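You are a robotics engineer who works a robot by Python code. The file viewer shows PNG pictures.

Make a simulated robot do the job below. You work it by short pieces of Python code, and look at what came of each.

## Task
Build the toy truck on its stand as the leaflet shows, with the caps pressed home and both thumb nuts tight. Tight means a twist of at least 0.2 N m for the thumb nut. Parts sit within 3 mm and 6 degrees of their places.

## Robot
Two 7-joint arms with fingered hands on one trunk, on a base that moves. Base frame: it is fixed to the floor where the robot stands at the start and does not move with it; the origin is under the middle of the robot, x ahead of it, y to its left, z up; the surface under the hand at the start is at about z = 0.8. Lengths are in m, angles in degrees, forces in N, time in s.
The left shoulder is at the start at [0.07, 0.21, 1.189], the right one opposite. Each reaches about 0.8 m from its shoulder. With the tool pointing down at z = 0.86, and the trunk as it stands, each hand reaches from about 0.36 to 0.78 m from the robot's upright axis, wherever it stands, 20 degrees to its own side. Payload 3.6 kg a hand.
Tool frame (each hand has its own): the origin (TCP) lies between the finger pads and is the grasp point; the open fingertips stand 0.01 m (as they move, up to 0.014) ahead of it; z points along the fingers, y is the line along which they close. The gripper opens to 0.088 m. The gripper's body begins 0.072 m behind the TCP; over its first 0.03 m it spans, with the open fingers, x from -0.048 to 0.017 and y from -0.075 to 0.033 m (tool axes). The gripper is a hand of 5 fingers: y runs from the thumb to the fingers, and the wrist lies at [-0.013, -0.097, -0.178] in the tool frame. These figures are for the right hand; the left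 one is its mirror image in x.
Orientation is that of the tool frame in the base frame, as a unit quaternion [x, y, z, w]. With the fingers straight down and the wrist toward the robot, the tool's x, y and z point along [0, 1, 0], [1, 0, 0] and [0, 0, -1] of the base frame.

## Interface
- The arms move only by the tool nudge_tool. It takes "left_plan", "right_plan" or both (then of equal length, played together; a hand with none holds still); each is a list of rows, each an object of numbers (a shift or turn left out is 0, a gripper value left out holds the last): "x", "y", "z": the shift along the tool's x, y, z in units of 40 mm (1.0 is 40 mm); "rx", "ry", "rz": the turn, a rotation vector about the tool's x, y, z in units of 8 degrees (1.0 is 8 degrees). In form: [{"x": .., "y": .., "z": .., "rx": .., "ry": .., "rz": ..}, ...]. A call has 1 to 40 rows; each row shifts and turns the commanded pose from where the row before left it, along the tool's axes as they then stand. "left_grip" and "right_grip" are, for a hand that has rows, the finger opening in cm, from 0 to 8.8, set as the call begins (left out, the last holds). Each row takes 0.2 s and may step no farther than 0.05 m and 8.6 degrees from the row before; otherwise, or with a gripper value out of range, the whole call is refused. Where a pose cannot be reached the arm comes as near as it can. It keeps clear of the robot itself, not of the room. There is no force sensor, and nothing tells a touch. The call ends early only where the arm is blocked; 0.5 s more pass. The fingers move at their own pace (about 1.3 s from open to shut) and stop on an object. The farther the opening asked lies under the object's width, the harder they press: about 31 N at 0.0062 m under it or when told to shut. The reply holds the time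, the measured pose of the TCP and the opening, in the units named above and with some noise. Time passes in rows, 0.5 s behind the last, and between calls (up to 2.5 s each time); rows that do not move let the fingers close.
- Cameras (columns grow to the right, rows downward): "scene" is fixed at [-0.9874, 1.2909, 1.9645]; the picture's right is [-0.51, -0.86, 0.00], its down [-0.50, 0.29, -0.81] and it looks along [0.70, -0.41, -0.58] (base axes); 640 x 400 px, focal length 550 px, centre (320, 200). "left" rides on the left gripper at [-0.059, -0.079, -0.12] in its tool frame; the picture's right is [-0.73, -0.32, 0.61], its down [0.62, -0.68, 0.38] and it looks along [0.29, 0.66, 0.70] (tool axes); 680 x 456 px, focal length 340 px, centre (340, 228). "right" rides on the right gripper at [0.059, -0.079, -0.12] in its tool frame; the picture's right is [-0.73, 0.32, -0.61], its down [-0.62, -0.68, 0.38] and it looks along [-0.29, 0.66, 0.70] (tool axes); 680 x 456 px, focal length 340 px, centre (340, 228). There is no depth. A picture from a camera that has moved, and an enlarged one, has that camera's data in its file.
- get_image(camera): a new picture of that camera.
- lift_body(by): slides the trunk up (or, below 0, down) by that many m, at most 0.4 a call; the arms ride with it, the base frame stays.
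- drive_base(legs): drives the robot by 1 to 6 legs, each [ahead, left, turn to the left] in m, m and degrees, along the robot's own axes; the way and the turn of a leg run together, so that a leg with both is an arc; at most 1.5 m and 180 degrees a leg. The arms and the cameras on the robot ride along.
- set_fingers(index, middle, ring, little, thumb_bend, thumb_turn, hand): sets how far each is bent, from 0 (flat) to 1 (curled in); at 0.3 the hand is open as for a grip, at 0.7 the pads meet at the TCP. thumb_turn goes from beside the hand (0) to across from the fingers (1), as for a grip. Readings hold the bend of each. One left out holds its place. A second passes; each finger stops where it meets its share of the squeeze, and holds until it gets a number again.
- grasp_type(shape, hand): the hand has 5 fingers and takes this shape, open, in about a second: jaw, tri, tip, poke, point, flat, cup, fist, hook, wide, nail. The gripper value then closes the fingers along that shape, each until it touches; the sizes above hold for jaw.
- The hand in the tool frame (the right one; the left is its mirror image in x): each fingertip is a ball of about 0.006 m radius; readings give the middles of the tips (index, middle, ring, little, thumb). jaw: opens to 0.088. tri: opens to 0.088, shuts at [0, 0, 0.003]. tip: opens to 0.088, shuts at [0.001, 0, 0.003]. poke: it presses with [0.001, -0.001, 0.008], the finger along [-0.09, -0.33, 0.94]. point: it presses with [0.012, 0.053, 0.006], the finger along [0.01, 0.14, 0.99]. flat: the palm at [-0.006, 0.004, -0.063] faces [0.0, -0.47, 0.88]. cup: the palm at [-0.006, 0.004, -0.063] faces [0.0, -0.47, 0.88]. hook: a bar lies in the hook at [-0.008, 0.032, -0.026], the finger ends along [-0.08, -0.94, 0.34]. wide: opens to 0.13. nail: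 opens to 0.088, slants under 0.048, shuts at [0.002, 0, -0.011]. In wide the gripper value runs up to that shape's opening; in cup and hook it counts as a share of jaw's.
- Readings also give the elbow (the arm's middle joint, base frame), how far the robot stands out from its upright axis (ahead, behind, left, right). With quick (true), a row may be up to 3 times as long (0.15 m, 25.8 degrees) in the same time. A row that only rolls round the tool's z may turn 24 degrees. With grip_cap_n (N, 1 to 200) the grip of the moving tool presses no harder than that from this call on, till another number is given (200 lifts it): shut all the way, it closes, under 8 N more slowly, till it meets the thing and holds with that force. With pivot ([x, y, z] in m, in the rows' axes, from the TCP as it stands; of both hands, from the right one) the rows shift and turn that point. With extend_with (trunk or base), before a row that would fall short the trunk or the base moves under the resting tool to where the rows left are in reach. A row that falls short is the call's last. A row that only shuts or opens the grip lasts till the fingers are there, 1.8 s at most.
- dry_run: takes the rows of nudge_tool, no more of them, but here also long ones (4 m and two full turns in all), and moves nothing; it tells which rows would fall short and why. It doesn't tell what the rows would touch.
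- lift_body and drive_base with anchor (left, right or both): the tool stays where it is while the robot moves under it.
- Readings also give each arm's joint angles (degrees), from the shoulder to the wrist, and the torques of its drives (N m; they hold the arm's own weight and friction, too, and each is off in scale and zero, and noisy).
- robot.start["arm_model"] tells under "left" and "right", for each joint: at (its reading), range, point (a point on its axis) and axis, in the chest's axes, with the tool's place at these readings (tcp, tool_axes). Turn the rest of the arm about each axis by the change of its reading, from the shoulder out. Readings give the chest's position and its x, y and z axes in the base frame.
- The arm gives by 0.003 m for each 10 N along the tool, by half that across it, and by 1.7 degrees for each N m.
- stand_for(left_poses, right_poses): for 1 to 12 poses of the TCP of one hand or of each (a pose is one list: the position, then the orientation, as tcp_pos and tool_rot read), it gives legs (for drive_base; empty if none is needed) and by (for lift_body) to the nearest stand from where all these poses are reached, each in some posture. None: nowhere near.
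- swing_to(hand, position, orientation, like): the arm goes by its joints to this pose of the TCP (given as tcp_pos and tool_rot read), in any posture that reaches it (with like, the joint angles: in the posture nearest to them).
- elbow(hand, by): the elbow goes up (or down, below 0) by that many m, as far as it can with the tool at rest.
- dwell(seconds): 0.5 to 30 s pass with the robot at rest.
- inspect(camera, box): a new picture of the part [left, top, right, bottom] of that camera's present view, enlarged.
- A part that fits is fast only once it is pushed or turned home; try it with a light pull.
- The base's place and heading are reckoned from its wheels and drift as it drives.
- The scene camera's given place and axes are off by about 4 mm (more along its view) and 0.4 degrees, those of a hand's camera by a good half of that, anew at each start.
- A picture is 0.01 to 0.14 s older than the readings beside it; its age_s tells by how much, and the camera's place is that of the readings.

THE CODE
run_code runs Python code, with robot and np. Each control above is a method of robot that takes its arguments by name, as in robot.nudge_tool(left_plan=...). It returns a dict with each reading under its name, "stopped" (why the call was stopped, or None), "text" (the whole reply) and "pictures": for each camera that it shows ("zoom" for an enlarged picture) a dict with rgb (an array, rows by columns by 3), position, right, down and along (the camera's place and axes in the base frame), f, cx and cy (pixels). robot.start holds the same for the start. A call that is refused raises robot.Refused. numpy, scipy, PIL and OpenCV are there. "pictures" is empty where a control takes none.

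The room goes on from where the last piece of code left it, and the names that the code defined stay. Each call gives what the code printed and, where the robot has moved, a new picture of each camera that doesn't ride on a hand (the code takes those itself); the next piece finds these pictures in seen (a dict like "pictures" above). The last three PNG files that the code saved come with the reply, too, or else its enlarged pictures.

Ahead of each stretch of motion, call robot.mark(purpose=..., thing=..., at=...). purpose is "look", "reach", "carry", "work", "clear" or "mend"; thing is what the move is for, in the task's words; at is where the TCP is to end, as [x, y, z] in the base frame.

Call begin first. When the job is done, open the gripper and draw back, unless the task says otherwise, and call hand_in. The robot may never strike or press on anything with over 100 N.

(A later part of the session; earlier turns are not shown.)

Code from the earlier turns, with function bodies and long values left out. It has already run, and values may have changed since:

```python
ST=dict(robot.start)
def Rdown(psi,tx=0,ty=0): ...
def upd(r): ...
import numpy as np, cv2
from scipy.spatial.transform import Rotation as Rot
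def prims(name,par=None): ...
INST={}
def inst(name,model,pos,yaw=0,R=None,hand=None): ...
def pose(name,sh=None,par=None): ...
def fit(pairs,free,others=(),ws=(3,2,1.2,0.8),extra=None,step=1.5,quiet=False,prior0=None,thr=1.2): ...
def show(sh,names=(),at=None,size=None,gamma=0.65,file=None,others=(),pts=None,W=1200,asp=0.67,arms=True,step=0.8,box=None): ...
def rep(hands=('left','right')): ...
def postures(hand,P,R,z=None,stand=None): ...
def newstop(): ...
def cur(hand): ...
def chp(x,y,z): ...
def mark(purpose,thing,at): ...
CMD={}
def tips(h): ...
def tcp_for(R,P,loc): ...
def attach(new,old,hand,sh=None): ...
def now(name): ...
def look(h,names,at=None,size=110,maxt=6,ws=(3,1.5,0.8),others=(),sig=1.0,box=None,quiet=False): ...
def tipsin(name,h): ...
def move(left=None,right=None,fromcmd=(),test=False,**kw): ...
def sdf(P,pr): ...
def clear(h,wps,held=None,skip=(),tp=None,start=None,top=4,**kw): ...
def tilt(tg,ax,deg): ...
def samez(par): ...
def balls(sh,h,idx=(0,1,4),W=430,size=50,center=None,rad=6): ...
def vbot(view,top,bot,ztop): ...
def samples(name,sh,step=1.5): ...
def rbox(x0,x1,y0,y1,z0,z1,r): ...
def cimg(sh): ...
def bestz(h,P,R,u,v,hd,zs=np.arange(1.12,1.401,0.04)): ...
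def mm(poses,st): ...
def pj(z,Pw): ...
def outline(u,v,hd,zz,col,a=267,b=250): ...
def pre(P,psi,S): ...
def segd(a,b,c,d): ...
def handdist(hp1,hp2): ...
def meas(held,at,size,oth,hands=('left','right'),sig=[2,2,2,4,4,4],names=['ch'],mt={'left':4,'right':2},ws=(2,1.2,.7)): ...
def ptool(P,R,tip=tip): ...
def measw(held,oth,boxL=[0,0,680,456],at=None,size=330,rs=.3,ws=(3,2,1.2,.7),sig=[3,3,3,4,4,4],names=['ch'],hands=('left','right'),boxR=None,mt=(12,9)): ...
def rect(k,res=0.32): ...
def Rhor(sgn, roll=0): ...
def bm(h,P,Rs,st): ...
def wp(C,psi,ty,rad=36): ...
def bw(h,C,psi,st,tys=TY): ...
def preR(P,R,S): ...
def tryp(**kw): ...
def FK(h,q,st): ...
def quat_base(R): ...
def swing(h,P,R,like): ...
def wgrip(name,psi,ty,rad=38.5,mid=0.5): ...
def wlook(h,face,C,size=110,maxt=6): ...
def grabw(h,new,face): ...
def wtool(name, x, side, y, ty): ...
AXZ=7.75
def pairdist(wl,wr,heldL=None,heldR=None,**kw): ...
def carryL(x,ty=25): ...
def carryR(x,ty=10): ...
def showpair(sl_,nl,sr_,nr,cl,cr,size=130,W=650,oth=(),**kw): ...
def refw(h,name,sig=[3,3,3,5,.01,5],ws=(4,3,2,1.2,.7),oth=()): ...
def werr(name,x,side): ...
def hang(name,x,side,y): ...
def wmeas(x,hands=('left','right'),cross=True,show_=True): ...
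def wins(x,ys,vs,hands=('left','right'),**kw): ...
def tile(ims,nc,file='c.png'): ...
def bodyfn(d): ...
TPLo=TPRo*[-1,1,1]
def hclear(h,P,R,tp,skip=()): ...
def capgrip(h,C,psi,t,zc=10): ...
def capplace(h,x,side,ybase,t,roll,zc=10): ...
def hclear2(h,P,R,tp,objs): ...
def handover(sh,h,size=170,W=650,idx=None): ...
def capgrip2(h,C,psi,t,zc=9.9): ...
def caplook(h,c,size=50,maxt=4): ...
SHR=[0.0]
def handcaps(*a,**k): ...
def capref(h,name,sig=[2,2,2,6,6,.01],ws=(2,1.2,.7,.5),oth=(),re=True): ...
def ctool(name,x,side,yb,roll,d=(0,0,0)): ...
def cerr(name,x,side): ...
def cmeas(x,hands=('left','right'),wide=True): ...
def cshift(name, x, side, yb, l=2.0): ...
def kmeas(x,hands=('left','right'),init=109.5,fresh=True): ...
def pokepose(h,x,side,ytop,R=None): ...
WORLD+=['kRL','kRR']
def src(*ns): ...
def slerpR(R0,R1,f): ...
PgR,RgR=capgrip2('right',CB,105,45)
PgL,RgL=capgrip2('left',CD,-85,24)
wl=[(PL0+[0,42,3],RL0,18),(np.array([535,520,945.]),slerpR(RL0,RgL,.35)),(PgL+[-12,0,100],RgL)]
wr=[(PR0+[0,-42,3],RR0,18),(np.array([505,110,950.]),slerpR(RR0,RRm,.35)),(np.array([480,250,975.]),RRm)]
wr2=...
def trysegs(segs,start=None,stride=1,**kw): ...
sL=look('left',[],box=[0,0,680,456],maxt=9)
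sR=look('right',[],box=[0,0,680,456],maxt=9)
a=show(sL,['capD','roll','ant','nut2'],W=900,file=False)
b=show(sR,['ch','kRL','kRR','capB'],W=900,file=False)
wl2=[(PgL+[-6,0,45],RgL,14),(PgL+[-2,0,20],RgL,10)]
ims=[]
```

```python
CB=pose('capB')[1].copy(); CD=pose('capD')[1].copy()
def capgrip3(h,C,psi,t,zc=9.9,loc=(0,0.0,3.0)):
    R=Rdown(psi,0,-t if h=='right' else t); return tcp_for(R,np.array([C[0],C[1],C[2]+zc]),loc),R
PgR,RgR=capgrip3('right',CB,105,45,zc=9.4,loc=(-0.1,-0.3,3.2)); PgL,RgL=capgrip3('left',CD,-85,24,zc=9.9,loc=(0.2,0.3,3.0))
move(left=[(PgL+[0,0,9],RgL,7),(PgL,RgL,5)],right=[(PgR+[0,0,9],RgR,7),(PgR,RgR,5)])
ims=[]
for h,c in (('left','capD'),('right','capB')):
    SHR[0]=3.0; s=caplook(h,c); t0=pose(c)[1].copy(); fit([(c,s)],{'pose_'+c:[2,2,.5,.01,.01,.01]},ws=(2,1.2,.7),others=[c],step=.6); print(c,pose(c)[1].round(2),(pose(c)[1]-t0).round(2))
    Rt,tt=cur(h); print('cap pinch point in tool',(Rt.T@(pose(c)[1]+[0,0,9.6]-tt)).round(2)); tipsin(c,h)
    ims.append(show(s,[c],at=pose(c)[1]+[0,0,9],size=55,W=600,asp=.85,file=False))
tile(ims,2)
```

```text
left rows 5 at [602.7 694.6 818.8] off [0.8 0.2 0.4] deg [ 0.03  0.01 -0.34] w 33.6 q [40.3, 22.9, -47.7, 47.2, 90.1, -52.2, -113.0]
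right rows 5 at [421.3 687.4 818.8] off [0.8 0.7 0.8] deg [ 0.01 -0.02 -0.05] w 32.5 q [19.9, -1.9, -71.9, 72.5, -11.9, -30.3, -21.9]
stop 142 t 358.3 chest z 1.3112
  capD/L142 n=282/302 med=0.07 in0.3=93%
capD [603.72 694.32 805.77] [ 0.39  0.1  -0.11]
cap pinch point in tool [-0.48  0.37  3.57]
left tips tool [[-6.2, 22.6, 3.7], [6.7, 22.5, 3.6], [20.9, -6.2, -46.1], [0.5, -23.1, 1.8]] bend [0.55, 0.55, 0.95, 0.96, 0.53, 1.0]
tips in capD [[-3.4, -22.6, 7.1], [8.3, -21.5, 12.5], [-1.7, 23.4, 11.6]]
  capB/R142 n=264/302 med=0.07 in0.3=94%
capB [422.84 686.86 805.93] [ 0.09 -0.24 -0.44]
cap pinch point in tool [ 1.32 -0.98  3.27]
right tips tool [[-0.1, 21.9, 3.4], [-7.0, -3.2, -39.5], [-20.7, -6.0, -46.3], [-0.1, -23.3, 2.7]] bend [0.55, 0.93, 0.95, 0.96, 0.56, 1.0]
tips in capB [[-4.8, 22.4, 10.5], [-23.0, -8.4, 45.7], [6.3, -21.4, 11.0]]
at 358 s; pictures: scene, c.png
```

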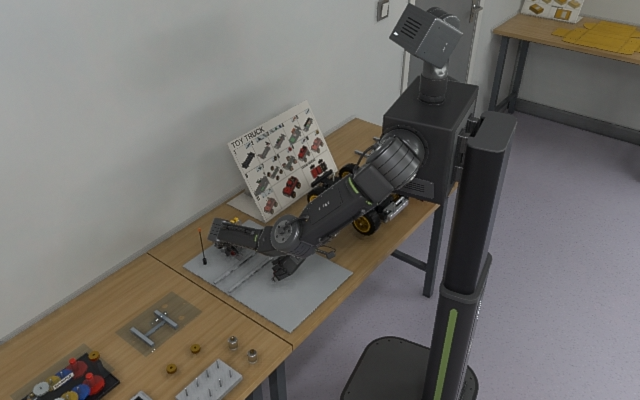

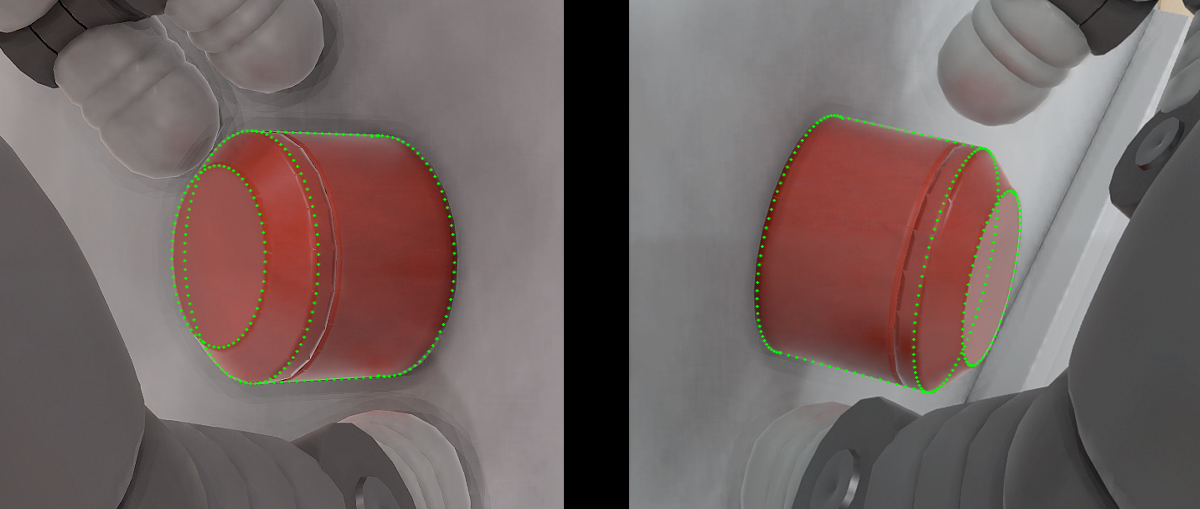

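```python
Rl_,tl_=cur('left'); Rr_,tr_=cur('right')
move(left=[(tl_+[0,0,-0.5],Rl_)],right=[(tr_+[-0.9,-0.2,-0.9],Rr_)],lg=0,rg=0,cap=9,hold=4)
ims=[]
for h,c,n_ in (('left','capD','cL'),('right','capB','cR')):
    attach(n_,c,h); s=capref(h,n_); tipsin(n_,h); print(n_,now(n_)[1].round(2),now(n_)[0][:,2].round(3))
    ims.append(show(s,[n_],at=now(n_)[1]+[0,0,9],size=55,W=600,asp=.85,file=False))
tile(ims,2)
```

```text
left rows 5 at [602.1 695.2 818.4] off [-0.5  0.6  0.1] deg [-0.    0.06 -0.12] w 17.2 q [40.3, 22.7, -47.6, 46.8, 90.2, -52.3, -113.4]
right rows 5 at [421.6 686.7 818.1] off [ 1.3 -0.6  0.2] deg [-0.04  0.01  0.09] w 19.2 q [19.9, -1.9, -71.9, 72.2, -11.9, -30.0, -21.8]
stop 143 t 359.8 chest z 1.3112
  cL/L143 n=212/233 med=0.06 in0.3=96%
cL moved [-0.44 -1.68  0.33] axis change 0.75
left tips tool [[-7.2, 13.1, 3.4], [7.6, 12.0, 2.9], [21.7, -6.2, -48.6], [0.3, -16.6, 2.4]] bend [0.64, 0.64, 0.97, 0.98, 0.61, 1.0]
tips in cL [[-5.3, -14.2, 7.3], [7.9, -12.0, 13.6], [-1.1, 16.0, 10.9]]
cL [603.32 695.98 805.29] [-0.008 -0.01   1.   ]
  cR/R143 n=182/226 med=0.05 in0.3=93%
cR moved [-1.05  0.06 -0.6 ] axis change 0.90
right tips tool [[-0.1, 15.0, 3.3], [-7.3, -3.3, -44.7], [-20.6, -6.0, -50.2], [0.8, -14.5, 2.6]] bend [0.61, 0.97, 0.98, 0.99, 0.62, 1.0]
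tips in cR [[-3.3, 14.6, 9.0], [-25.9, -11.5, 47.7], [3.8, -14.1, 8.4]]
cR [423.13 687.   807.1 ] [-0.003  0.015  1.   ]
at 360 s; pictures: scene, c.png
```

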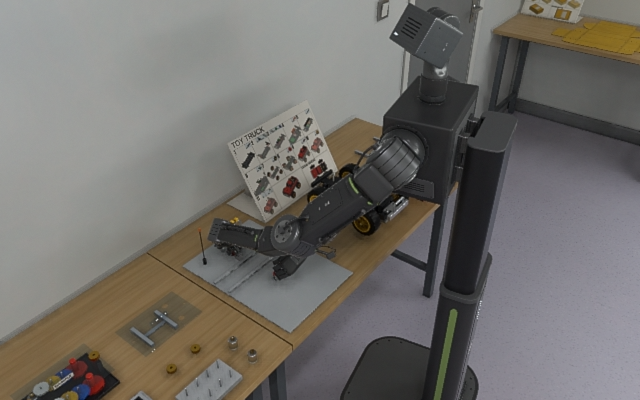

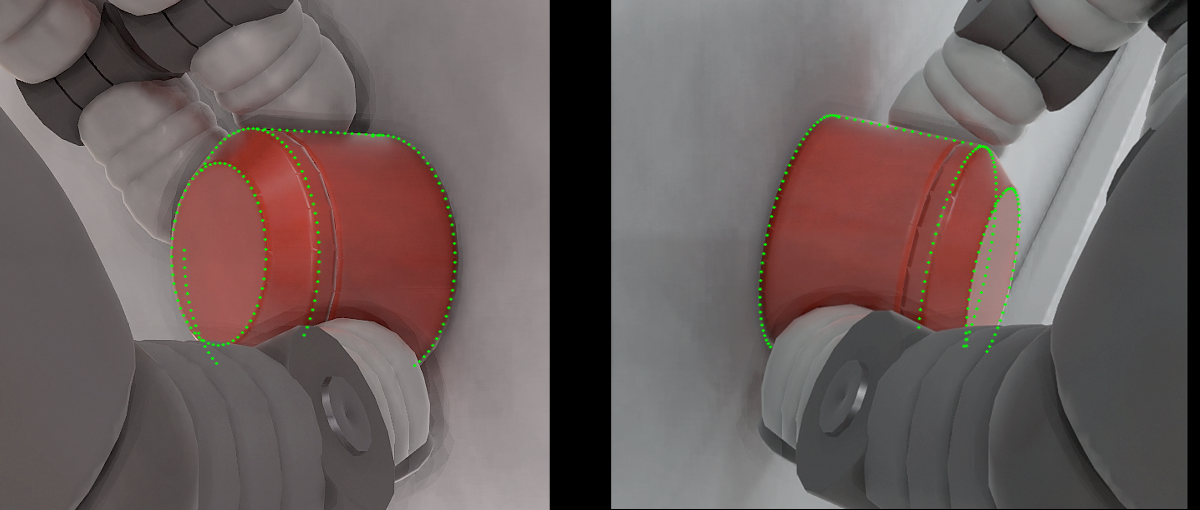

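```python
for c in ('capB','capD'):
    if c in WORLD: WORLD.remove(c)
ROL={'left':20,'right':-4}
PhL,RhL=ctool('cL',-92,1,128,ROL['left']); PhR,RhR=ctool('cR',-92,-1,128,ROL['right'])
print(PhL.round(1),RhL[:,2].round(2),PhR.round(1),RhR[:,2].round(2))
print(postures('left',PhL,RhL)); print(postures('right',PhR,RhR))
Rl_,tl_=cur('left'); Rr_,tr_=cur('right')
Rm1=Rdown(75,0,-20); Rm2=Rdown(40,0,-15)
wr=[(tr_+[0,-3,28],Rr_,16),(np.array([435,570,915.]),slerpR(Rr_,Rm1,.5)),(np.array([465,400,972.]),Rm1),(np.array([470,220,975.]),Rm2),(np.array([405,100,945.]),slerpR(Rm2,RhR,.75)),(PhR+[10,-16,28],RhR,20),(PhR,RhR,10)]
wl=[(tl_+[-5,0,25],Rl_,12),(tl_+[-22,0,85],Rl_,12),(np.array([520,650,925.]),slerpR(Rl_,RhL,.3),10),(np.array([380,520,905.]),slerpR(Rl_,RhL,.85),20),(PhL+[2,30,4],RhL,20),(PhL,RhL,10)]
print(tryp(left=wl,right=wr,wmax=8.2)); print(pairdist(wl,wr,'cL','cR',wmax=8.2))
clear('left',wl,held='cL',skip=['table']); clear('right',wr,held='cR',skip=['table'])
```

```text
[327.7 403.6 862.3] [-0.13 -0.92 -0.38] [326.6 123.5 863. ] [ 0.06  0.71 -0.71]
m37 q[21, 37, -87, 107, -13, -16, 134] el[223, 793, 1066]
      m13 q[56, 25, -133, 107, -51, -38, -159] el[358, 743, 1136]
      m32 q[-14, 23, -43, 107, -132, 31, -136] el[82, 732, 1024]
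      m28 q[43, 33, -115, 107, 135, 27, 3] el[306, 778, 1105]
m18 q[-48, 11, 38, 103, 101, -58, -40] el[-76, 134, 1095]
      m28 q[11, 86, -101, 103, -107, -52, -144] el[134, -92, 1259]
      m18 q[-48, 11, 38, 103, -79, 58, 140] el[-76, 134, 1095]
      m29 q[11, 86, -101, 103, 73, 52, 36] el[134, -92, 1259]
      m13 q[140, 96, 133, 103, -112, -47, -142] el[111, -92, 1258]
      m13 q[140, 96, 133, 103, 68, 47, 38] el[111, -92, 1258]
OK n=35 
[82, 80, 82, 93, 109, 116, 122, 133, 146, 159, 175, 194, 214, 236, 258, 281, 304, 323, 340, 354, 366, 378, 385, 389, 390, 384, 372, 355, 338, 321, 303, 287, 273, 262, 256]
clear: hand-roll 9.5 @5/105 [34.0, 12.0, -32.0]; cL-ch 10.8 @105/105 ; hand-ch 12.9 @105/105 [-7.0, 13.0, 3.0]; cL-wFL 13.1 @105/105 
clear: cR-ch 10.6 @95/96 ; hand-bo 11.2 @96/96 [-33.0, 10.0, -33.0]; hand-ch 13.3 @96/96 [1.0, -14.0, 3.0]; cR-wFR 13.6 @96/96
at 360 s; pictures: scene
```

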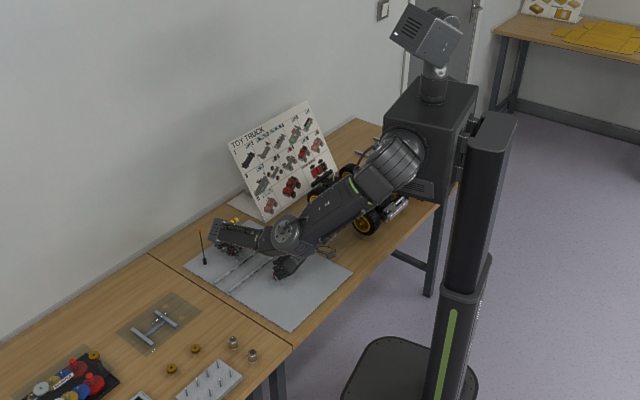

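```python
mark('carry','red caps',PhR)
move(left=wl,right=wr,wmax=8.2)
tipsin('cL','left'); tipsin('cR','right')
cmeas(-92)
```

```text
left rows 35 at [328.8 401.2 861. ] off [ 1.1 -2.4 -1.3] deg [ 0.06 -0.33  0.29] w 15.3 q [-9.9, 25.4, -47.3, 106.4, 46.1, -27.3, 49.5]
right rows 35 at [324.1 124.6 862.2] off [-2.5  1.1 -0.8] deg [-0.07  0.22 -0.21] w 18.8 q [-52.5, 16.3, 32.5, 104.1, 107.4, -50.2, -41.6]
stop 144 t 368.0 chest z 1.3108
left tips tool [[-7.2, 13.1, 3.4], [7.6, 12.0, 2.9], [21.8, -4.2, -55.6], [0.3, -16.6, 2.4]] bend [0.64, 0.64, 1.0, 1.0, 0.61, 1.0]
tips in cL [[-5.3, -14.2, 7.3], [7.9, -12.0, 13.6], [-1.1, 16.0, 10.9]]
right tips tool [[-0.1, 15.0, 3.3], [-7.8, -1.9, -49.8], [-21.3, -4.7, -55.1], [0.8, -14.5, 2.6]] bend [0.62, 1.0, 1.0, 1.0, 0.62, 1.0]
tips in cR [[-3.3, 14.6, 9.0], [-29.4, -11.1, 51.7], [3.8, -14.1, 8.4]]
  cL/L144 n=212/232 med=0.07 in0.3=96%
cL moved [-0.07 -0.97 -0.02] axis change 2.82
  wFLf/L144w n=371/379 med=0.05 in0.3=98%
  ch/L144w n=122/144 med=0.19 in0.3=67%
err_144_left [ 0.05 -0.05 -0.09  0.33  1.62  0.36]
cL base (du,|y|,dz) [  0.58 127.18  -0.55] bottom of hole [  0.94 139.17  -0.09]
  cR/R144 n=168/214 med=0.04 in0.3=97%
cR moved [-0.67 -0.53  0.32] axis change 0.68
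  wFRf/R144w n=414/431 med=0.06 in0.3=95%
  ch/R144w n=33/39 med=0.30 in0.3=51%
err_144_right [ 0.02  0.   -0.2  -1.46  0.37 -1.1 ]
cR base (du,|y|,dz) [ -4.36 126.74  -2.6 ] bottom of hole [ -4.38 138.74  -2.71]
at 368 s; pictures: scene, c.png
```

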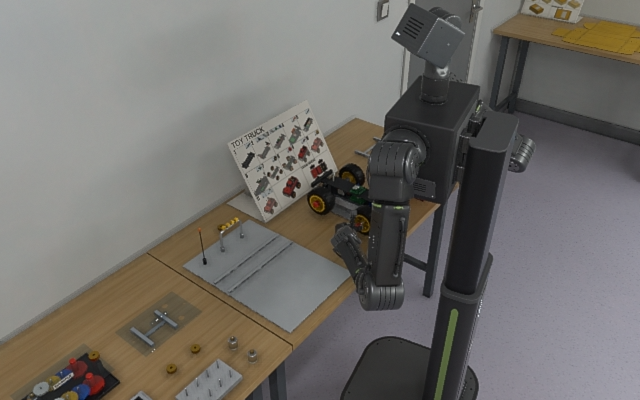

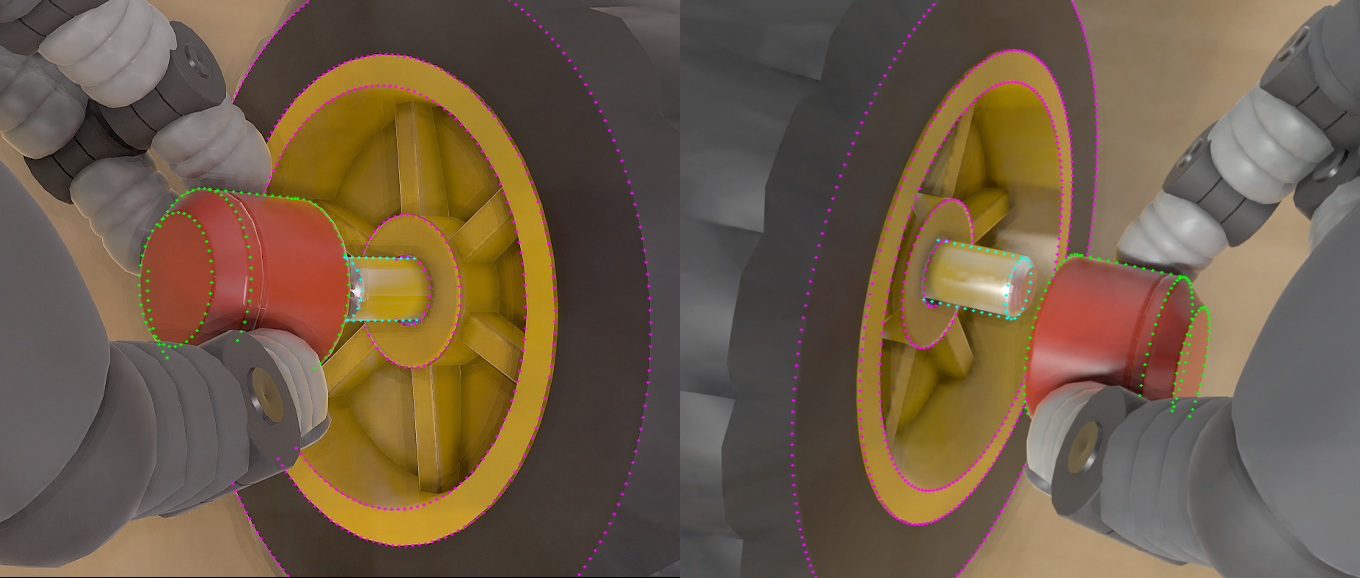

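```python
PL_,RL_=ctool('cL',-92,1,122.3,ROL['left']); PR_,RR_=ctool('cR',-92,-1,122.3,ROL['right'])
move(left=[(PL_+[0,2,0],RL_,3),(PL_,RL_,2)],right=[(PR_+[0,-2,0],RR_,3),(PR_,RR_,2)],wmax=2)
cmeas(-92)
```

```text
left rows 5 at [329.2 397.6 860.9] off [ 1.  -0.4 -0.5] deg [-0.26  0.35  0.1 ] w 15.3 q [-10.3, 25.0, -47.9, 105.2, 48.3, -24.5, 49.1]
right rows 5 at [328.6 130.2 865.3] off [1.6 0.8 1.5] deg [ 0.18 -0.15  0.24] w 18.8 q [-52.6, 16.3, 32.0, 105.6, 106.2, -49.1, -40.3]
stop 145 t 369.3 chest z 1.3108
  cL/L145 n=213/234 med=0.06 in0.3=93%
cL moved [ 0.15 -0.08  0.04] axis change 0.86
  wFLf/L145w n=351/360 med=0.05 in0.3=98%
  ch/L145w n=101/121 med=0.20 in0.3=69%
err_145_left [ 0.02 -0.08 -0.11 -0.4   0.84 -0.05]
cL base (du,|y|,dz) [  0.48 122.75  -0.61] bottom of hole [  0.65 134.75  -0.61]
  cR/R145 n=170/214 med=0.04 in0.3=97%
cR moved [-0.06  0.05  0.09] axis change 0.03
  wFRf/R145w n=396/409 med=0.07 in0.3=95%
  ch/R145w n=22/26 med=0.32 in0.3=31%
err_145_right [ 0.01  0.   -0.22 -1.5  -0.57 -0.83]
cR base (du,|y|,dz) [  0.16 122.05   0.61] bottom of hole [  0.16 134.05   0.57]
at 369 s; pictures: scene, c.png
```

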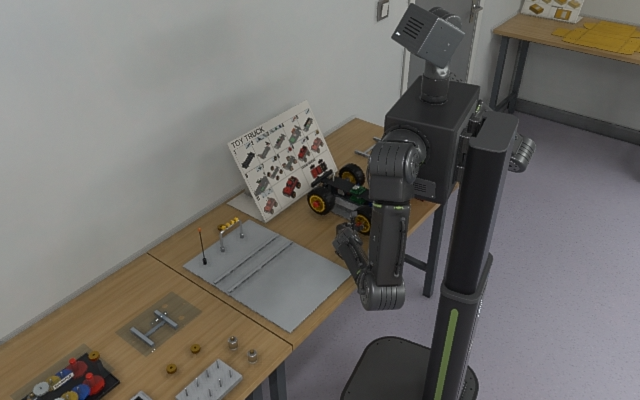

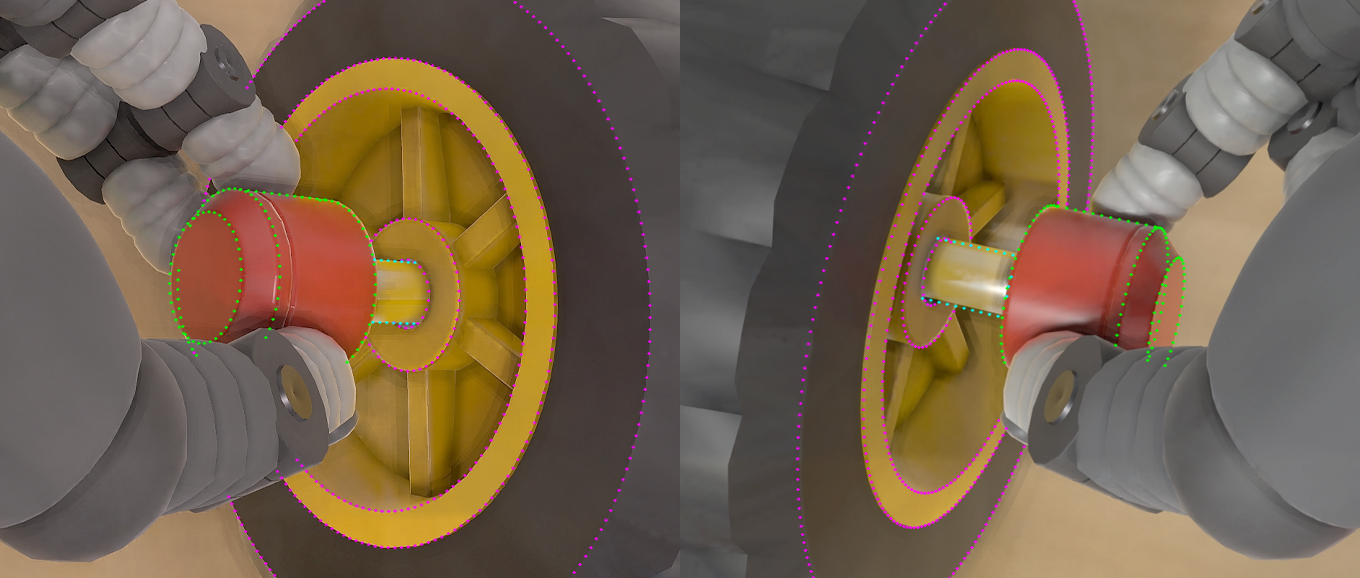

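```python
a1,a2=cshift('cL',-92,1,121.3),cshift('cL',-92,1,114); b1,b2=cshift('cR',-92,-1,121.3),cshift('cR',-92,-1,114)
move(left=[(*a1,1.2),(*a2,2)],right=[(*b1,1.2),(*b2,2)],cap=14)
cmeas(-92)
```

```text
left rows 7 at [326.9 389.7 861.7] off [-1.4  0.   0.2] deg [-0.05 -0.03  0.11] w 15.3 q [-10.9, 23.3, -47.6, 105.0, 46.3, -25.3, 49.6]
right rows 7 at [327.9 136.4 865. ] off [ 1.  -1.3  1.1] deg [-0.01 -0.09  0.02] w 16.7 q [-52.8, 15.8, 31.3, 106.6, 105.4, -48.3, -39.8]
stop 146 t 371.2 chest z 1.3108
  cL/L146 n=213/237 med=0.06 in0.3=94%
cL moved [-0.18 -0.18 -0.72] axis change 1.08
  wFLf/L146w n=325/331 med=0.04 in0.3=96%
  ch/L146w n=97/129 med=0.14 in0.3=80%
err_146_left [ 0.06 -0.05 -0.13  0.93 -0.14 -0.  ]
cL base (du,|y|,dz) [ -0.54 114.48   0.61] bottom of hole [ -0.58 126.48   0.64]
  cR/R146 n=159/195 med=0.04 in0.3=98%
cR moved [ 1.84 -0.03  0.23] axis change 6.67
  wFRf/R146w n=361/371 med=0.04 in0.3=98%
  ch/R146w n=13/19 med=0.13 in0.3=84%
err_146_right [ 0.05 -0.   -0.17 -1.5   0.34 -0.28]
cR base (du,|y|,dz) [ -0.59 113.48   2.  ] bottom of hole [ -1.86 125.39   1.32]
at 371 s; pictures: scene, c.png
```

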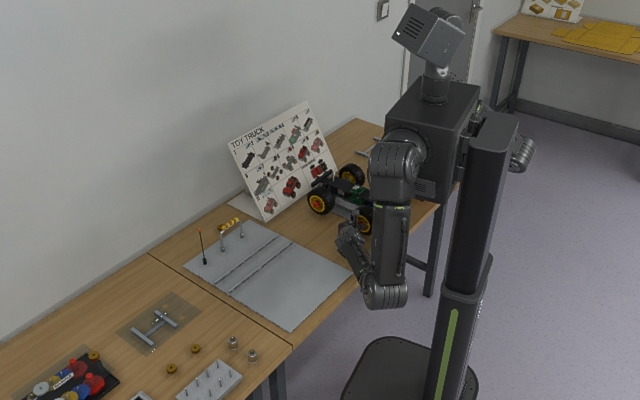

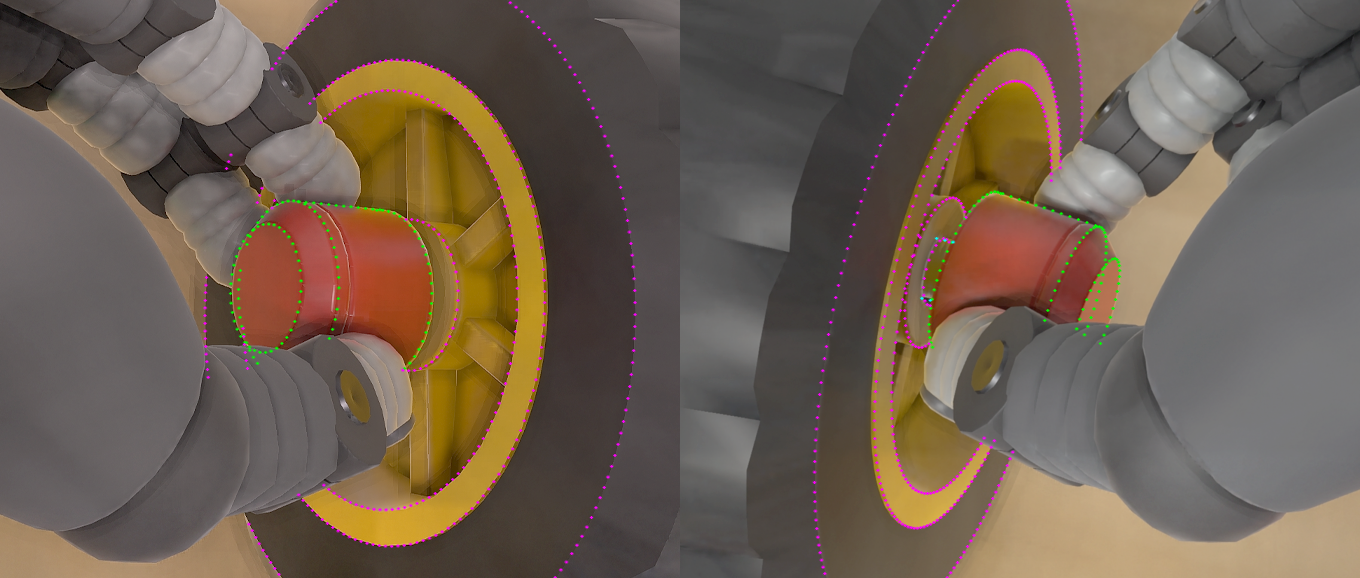

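```python
tipsin('cR','right'); tipsin('cL','left')
a=show('R146',['cR'],at=now('cR')[1]+now('cR')[0]@[0,0,8],size=45,W=680,asp=.85,file=False,step=1.5); b=show('R146',[],at=now('cR')[1]+now('cR')[0]@[0,0,8],size=45,W=680,asp=.85,file=False,arms=False); tile([a,b],2)
print(ST['right_joint torques'] if 'right_joint torques' in ST else [k for k in ST])
```

```text
right tips tool [[-0.1, 12.7, 2.8], [-7.8, -1.9, -49.8], [-21.3, -4.7, -55.1], [3.6, -13.9, 2.1]] bend [0.63, 1.0, 1.0, 1.0, 0.62, 0.99]
tips in cR [[-2.1, 14.0, 9.2], [-33.9, -2.7, 51.0], [-0.5, -12.8, 9.2]]
left tips tool [[-7.0, 11.8, 3.2], [7.6, 12.0, 2.9], [21.8, -4.2, -55.6], [0.3, -16.6, 2.4]] bend [0.64, 0.65, 1.0, 1.0, 0.61, 1.0]
tips in cL [[-4.6, -13.9, 7.4], [8.9, -13.0, 12.8], [-0.1, 14.9, 10.1]]
[-4.23, 4.53, 3.07, 2.9, 0.64, 0.21, -0.07]
at 371 s; pictures: c.png
```

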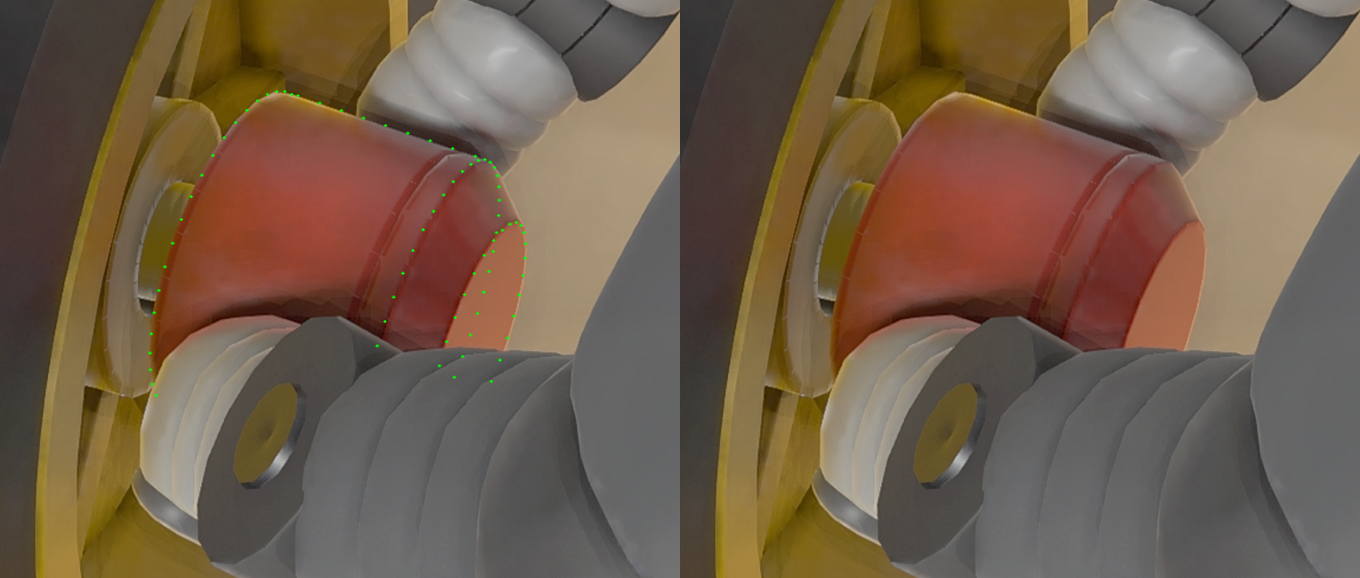

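```python
yt=cur('right')[0][:,1]; rollR=np.degrees(np.arctan2(-yt[2],yt[0])); print(rollR)
b1=ctool('cR',-92,-1,112,rollR); b2=ctool('cR',-92,-1,102.5,rollR)
a1=cshift('cL',-92,1,112); a2=cshift('cL',-92,1,102)
print(hclear2('right',b2[0]+[0,-7,0],b2[1],ST['right_fingertips'],['bo','wFR']), np.degrees(Rot.from_matrix(b1[1]@cur('right')[0].T).as_rotvec()).round(1), (b1[0]-cur('right')[1]).round(1))
print(tryp(left=[(*a1,1),(*a2,2)],right=[(*b1,1),(*b2,2)],wmax=2.5))
```

```text
-4.226212699670724
[(25.0, [-34, 11, -38], [343, 91, 870]), (-2.2, [4, -14, 2], [314, 144, 863])] [-3.3 -0.1  6.1] [ 1.9  1.7 -1.3]
OK n=10
at 371 s; pictures: scene
```

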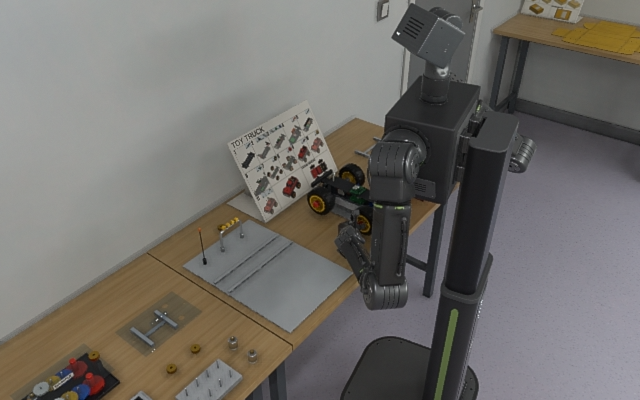

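```python
mark('work','red caps',b2[0])
move(left=[(*a1,1),(*a2,2.5)],right=[(*b1,1),(*b2,2.5)],wmax=2.5,cap=20,hold=1)
tipsin('cR','right'); tipsin('cL','left')
cmeas(-92)
```

```text
left rows 10 at [327.7 381.5 862.6] off [-0.7  4.4  1.5] deg [ 0.31 -0.04  0.33] w 13.8 q [-11.5, 21.7, -47.2, 104.7, 44.3, -26.0, 50.1]
right rows 10 at [328.  142.6 866.4] off [-0.3 -5.4  2.9] deg [-0.35  0.29  0.13] w 15.6 q [-52.9, 19.1, 29.7, 108.4, 101.6, -48.8, -38.9]
stop 147 t 373.3 chest z 1.3101
right tips tool [[-0.1, 12.7, 2.8], [-7.8, -1.9, -49.8], [-21.3, -4.7, -55.1], [0.0, -14.0, 1.7]] bend [0.64, 1.0, 1.0, 1.0, 0.62, 1.0]
tips in cR [[-2.1, 14.0, 9.2], [-33.9, -2.7, 51.0], [1.5, -12.3, 12.1]]
left tips tool [[-7.3, 10.4, 2.4], [7.9, 10.2, 2.9], [21.8, -4.2, -55.6], [-0.6, -15.3, 2.1]] bend [0.65, 0.66, 1.0, 1.0, 0.61, 1.0]
tips in cL [[-5.3, -12.5, 8.0], [9.1, -11.2, 12.9], [-0.9, 13.6, 10.1]]
  cL/L147 n=179/214 med=0.07 in0.3=96%
cL moved [ 1.48  1.   -1.1 ] axis change 6.27
  wFLf/L147w n=285/306 med=0.08 in0.3=97%
  ch/L147w n=59/69 med=0.28 in0.3=55%
err_147_left [-0.06 -0.05 -0.16  0.15  1.04 -0.88]
cL base (du,|y|,dz) [  0.08 109.06  -0.69] bottom of hole [ -0.34 120.97   0.66]
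  cR/R147 n=113/206 med=0.10 in0.3=84%
cR moved [-0.64  0.61  1.52] axis change 3.86
  wFRf/R147w n=266/303 med=0.05 in0.3=93%
  ch/R147w n=13/21 med=0.04 in0.3=92%
err_147_right [ 0.07 -0.   -0.18 -0.63  1.09 -0.31]
cR base (du,|y|,dz) [ -0.28 106.22   1.05] bottom of hole [  0.15 118.19   0.43]
at 373 s; pictures: scene, c.png
```

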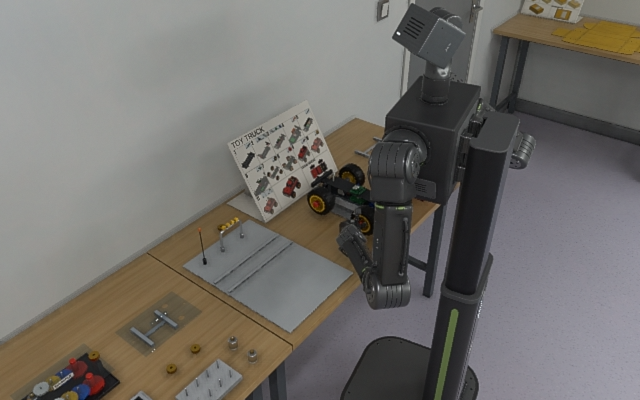

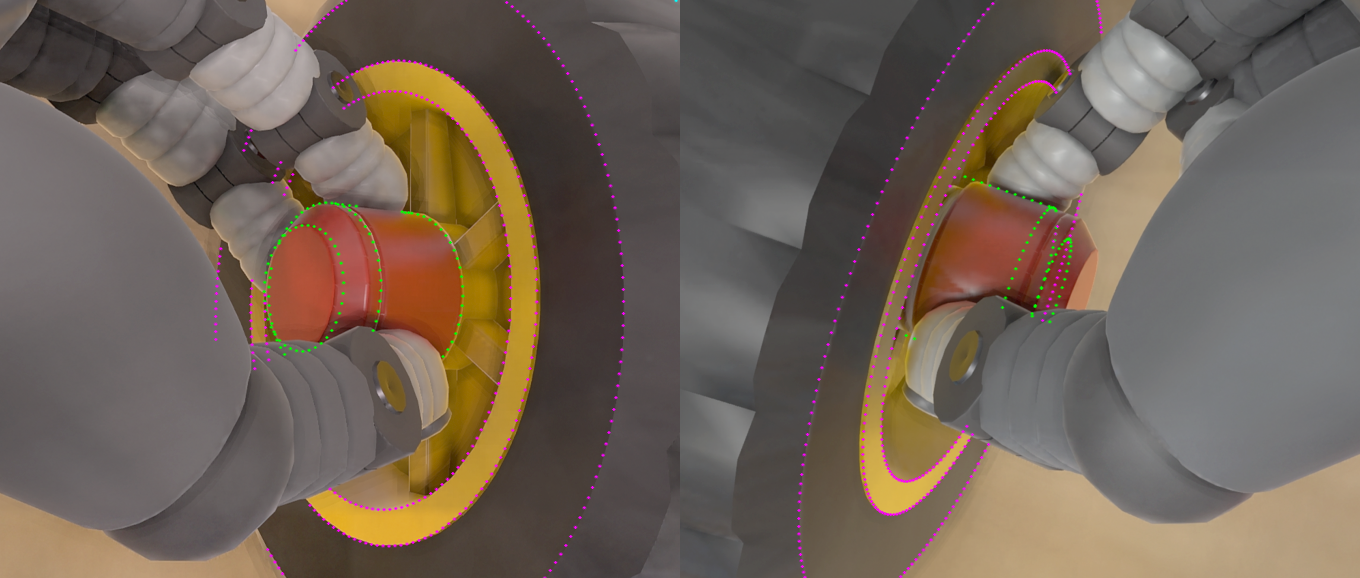

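```python
def setworld(name,R,t):
    h=INST[name]['hand']; Rt,tt=cur(h); inst(name,INST[name]['model'],Rt.T@(t-tt),R=Rt.T@R,hand=h)
R_,t_=now('cR'); setworld('cR',R_,t_+[0,-3.5,0]); s=capref('right','cR',re=False,ws=(3,2,1.2,.7,.5)); cerr('cR',-92,-1); tipsin('cR','right')
a=show('R147',['cR'],at=now('cR')[1]+now('cR')[0]@[0,0,8],size=45,W=680,asp=.85,file=False,step=1.5); b=show('L147',['cL'],at=now('cL')[1]+now('cL')[0]@[0,0,8],size=45,W=680,asp=.85,file=False,step=1.5); tile([a,b],2)
```

```text
cR/R147 n=151/197 med=0.05 in0.3=96%
cR moved [ 0.14 -0.49 -0.88] axis change 0.77
cR base (du,|y|,dz) [ -0.77 110.24   1.77] bottom of hole [ -0.51 122.22   1.13]
right tips tool [[-0.1, 12.7, 2.8], [-7.8, -1.9, -49.8], [-21.3, -4.7, -55.1], [0.0, -14.0, 1.7]] bend [0.64, 1.0, 1.0, 1.0, 0.62, 1.0]
tips in cR [[-3.5, 13.5, 6.0], [-37.2, -5.0, 45.5], [0.5, -12.8, 8.4]]
at 373 s; pictures: c.png
```

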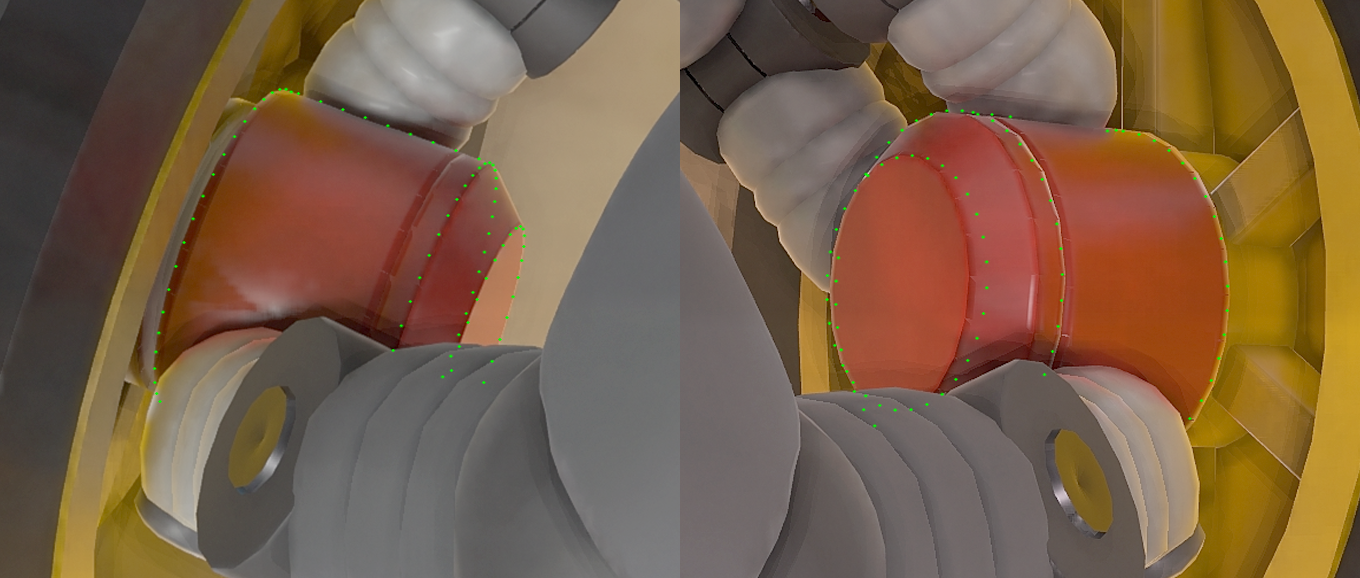

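```python
Rc,tc=pose('ch'); setworld('cL',Rc@Rot.from_euler('x',-90,degrees=True).as_matrix(),chp(-92,110.2,AXZ)); capref('left','cL',re=False); cerr('cL',-92,1)
(RL_,PL_),(RR_,PR_)=CMD['left'],CMD['right']
mark('work','red caps',PR_+[0,-11,0])
move(left=[(PL_+[0,6,0],RL_,3)],right=[(PR_+[0,-5.5,0],RR_,3)],fromcmd=['left','right'],cap=3,lg=0,rg=0,hold=1)
move(left=[(PL_+[0,11.5,0],RL_,2)],right=[(PR_+[0,-10.5,0],RR_,2)],fromcmd=['left','right'])
tips('left'); tips('right')
SHR[0]=3.0; kmeas(-92)
```

```text
cL/L147 n=186/211 med=0.06 in0.3=96%
cL moved [-0.59 -0.45  0.85] axis change 1.13
cL base (du,|y|,dz) [ -0.31 109.18   0.38] bottom of hole [ -0.47 121.18   0.56]
left rows 3 at [328.2 383.4 862.1] off [-0.2  0.3  1.1] deg [ 0.16 -0.09  0.21] w 16.3 q [-11.4, 22.0, -47.3, 104.8, 44.7, -25.8, 50.0]
right rows 3 at [330.  141.2 865.5] off [ 1.8 -1.2  2.1] deg [-0.05  0.26  0.34] w 19.3 q [-52.6, 19.3, 29.9, 107.8, 102.1, -49.3, -39.4]
stop 148 t 374.5 chest z 1.3105
left rows 5 at [327.5 385.1 861.6] off [-0.8 -3.5  0.6] deg [-0.04  0.07  0.07] w 16.4 q [-11.2, 22.7, -47.5, 104.8, 45.6, -25.5, 49.7]
right rows 5 at [330.1 139.4 863.5] off [1.8 1.9 0. ] deg [-0.08  0.22  0.42] w 16.9 q [-52.3, 19.3, 30.2, 107.1, 102.6, -49.8, -40.1]
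stop 149 t 375.9 chest z 1.3105
left tips tool [[-8.0, 12.8, 2.5], [6.6, 12.4, 2.7], [21.5, -4.8, -51.3], [-0.9, -16.7, 2.0]] bend [0.63, 0.64, 0.99, 1.0, 0.61, 1.0]
right tips tool [[-0.5, 14.2, 3.9], [-7.2, -3.0, -45.1], [-21.2, -5.3, -51.7], [2.3, -16.5, 2.7]] bend [0.62, 0.97, 0.99, 1.0, 0.62, 1.0]
err_149_left [-0.01 -0.09 -0.17  0.03  1.9  -0.26]
  kFL/L149w n=229/232 med=0.07 in0.3=91%
kFL base (du,|y|,dz) [  0.01 110.06   0.17] bottom of hole [ -0.23 122.05   0.46]
err_149_right [ 0.07  0.   -0.2  -1.82 -0.1   0.53]
  kFR/R149w n=188/223 med=0.09 in0.3=95%
kFR base (du,|y|,dz) [  0.21 109.84   0.42] bottom of hole [  0.35 121.84   0.13]
at 376 s; pictures: scene, c.png
```

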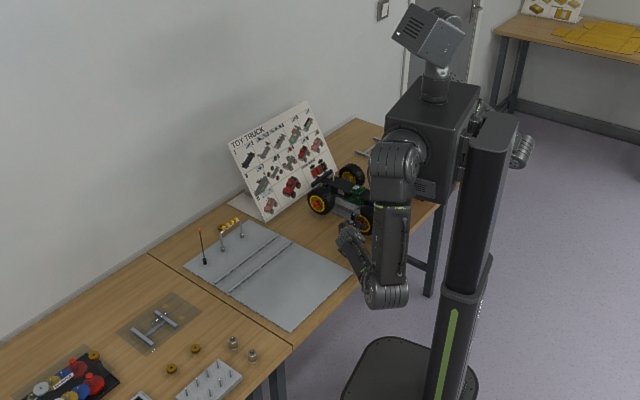

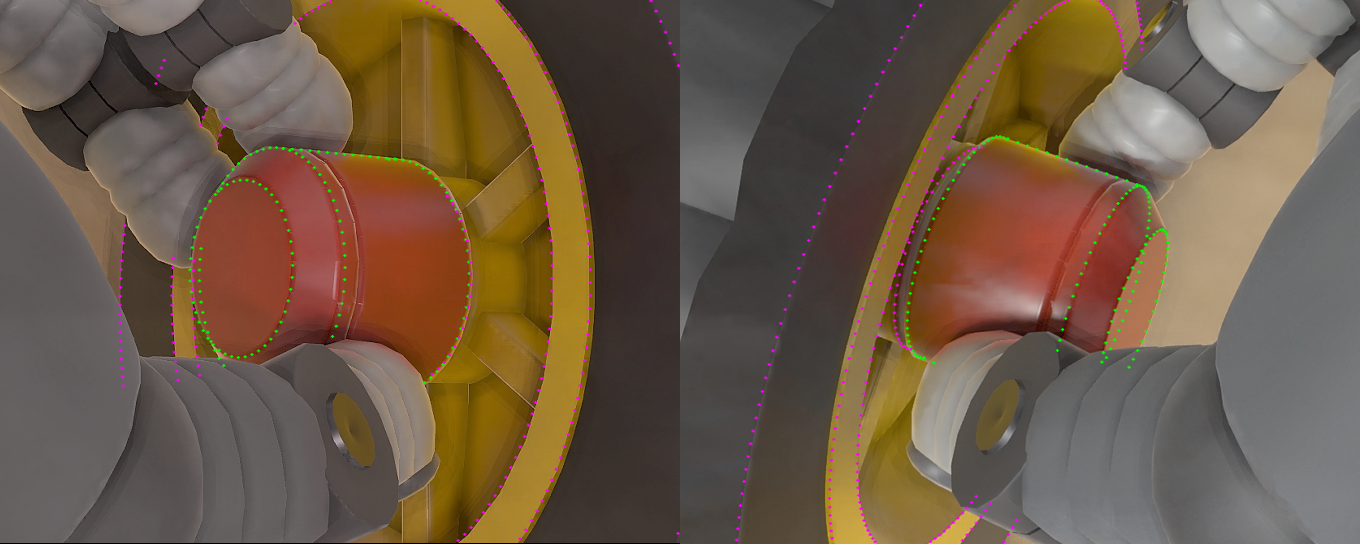

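```python
for n_ in ('kFL','kFR'):
    if n_ not in WORLD: WORLD.append(n_)
print(prims('bobs'))
ims=[show(s,[],at=pose('bo')[1]+[0,0,40],size=330,W=800,asp=.7,file=False,arms=False) for s in ('L84','L86','L105w','R97_')]
tile(ims,2)
```

```text
[('obox', array([-99.75,   0.  ,  23.1 ]), array([49.25, 61.  , 23.1 ]), array([[1., 0., 0.],
       [0., 1., 0.],
       [0., 0., 1.]])), ('obox', array([-4.25,  0.  , 23.1 ]), array([46.25, 61.  , 23.1 ]), array([[1., 0., 0.],
       [0., 1., 0.],
       [0., 0., 1.]])), ('obox', array([95.  ,  0.  , 10.25]), array([53.  , 61.  , 10.25]), array([[1., 0., 0.],
       [0., 1., 0.],
       [0., 0., 1.]])), ('obox', array([95. , 60. , 23.1]), array([53. ,  1. , 23.1]), array([[1., 0., 0.],
       [0., 1., 0.],
       [0., 0., 1.]])), ('obox', array([ 95. , -60. ,  23.1]), array([53. ,  1. , 23.1]), array([[1., 0., 0.],
       [0., 1., 0.],
       [0., 0., 1.]])), ('obox', array([147. ,   0. ,  23.1]), array([ 1. , 61. , 23.1]), array([[1., 0., 0.],
       [0., 1., 0.],
       [0., 0., 1.]])), ('obox', array([-1.1875,  0.    , 51.25  ]), array([41.4375, 54.875 ,  5.05  ]), array([[1., 0., 0.],
       [0., 1., 0.],
       [0., 0., 1.]])), ('obox', array([ 1.875,  0.   , 56.3  ]), array([36.625, 52.25 , 10.1  ]), array([[1., 0., 0.],
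       [0., 1., 0.],
       [0., 0., 1.]])), ('obox', array([ 4.9375,  0.    , 61.35  ]), array([31.8125, 49.625 , 15.15  ]), array([[1., 0., 0.],
       [0., 1., 0.],
       [0., 0., 1.]])), ('obox', array([ 7.755,  0.   , 65.996]), array([27.385, 47.21 , 19.796]), array([[1., 0., 0.],
       [0., 1., 0.],
       [0., 0., 1.]]))]
at 376 s; pictures: c.png
```

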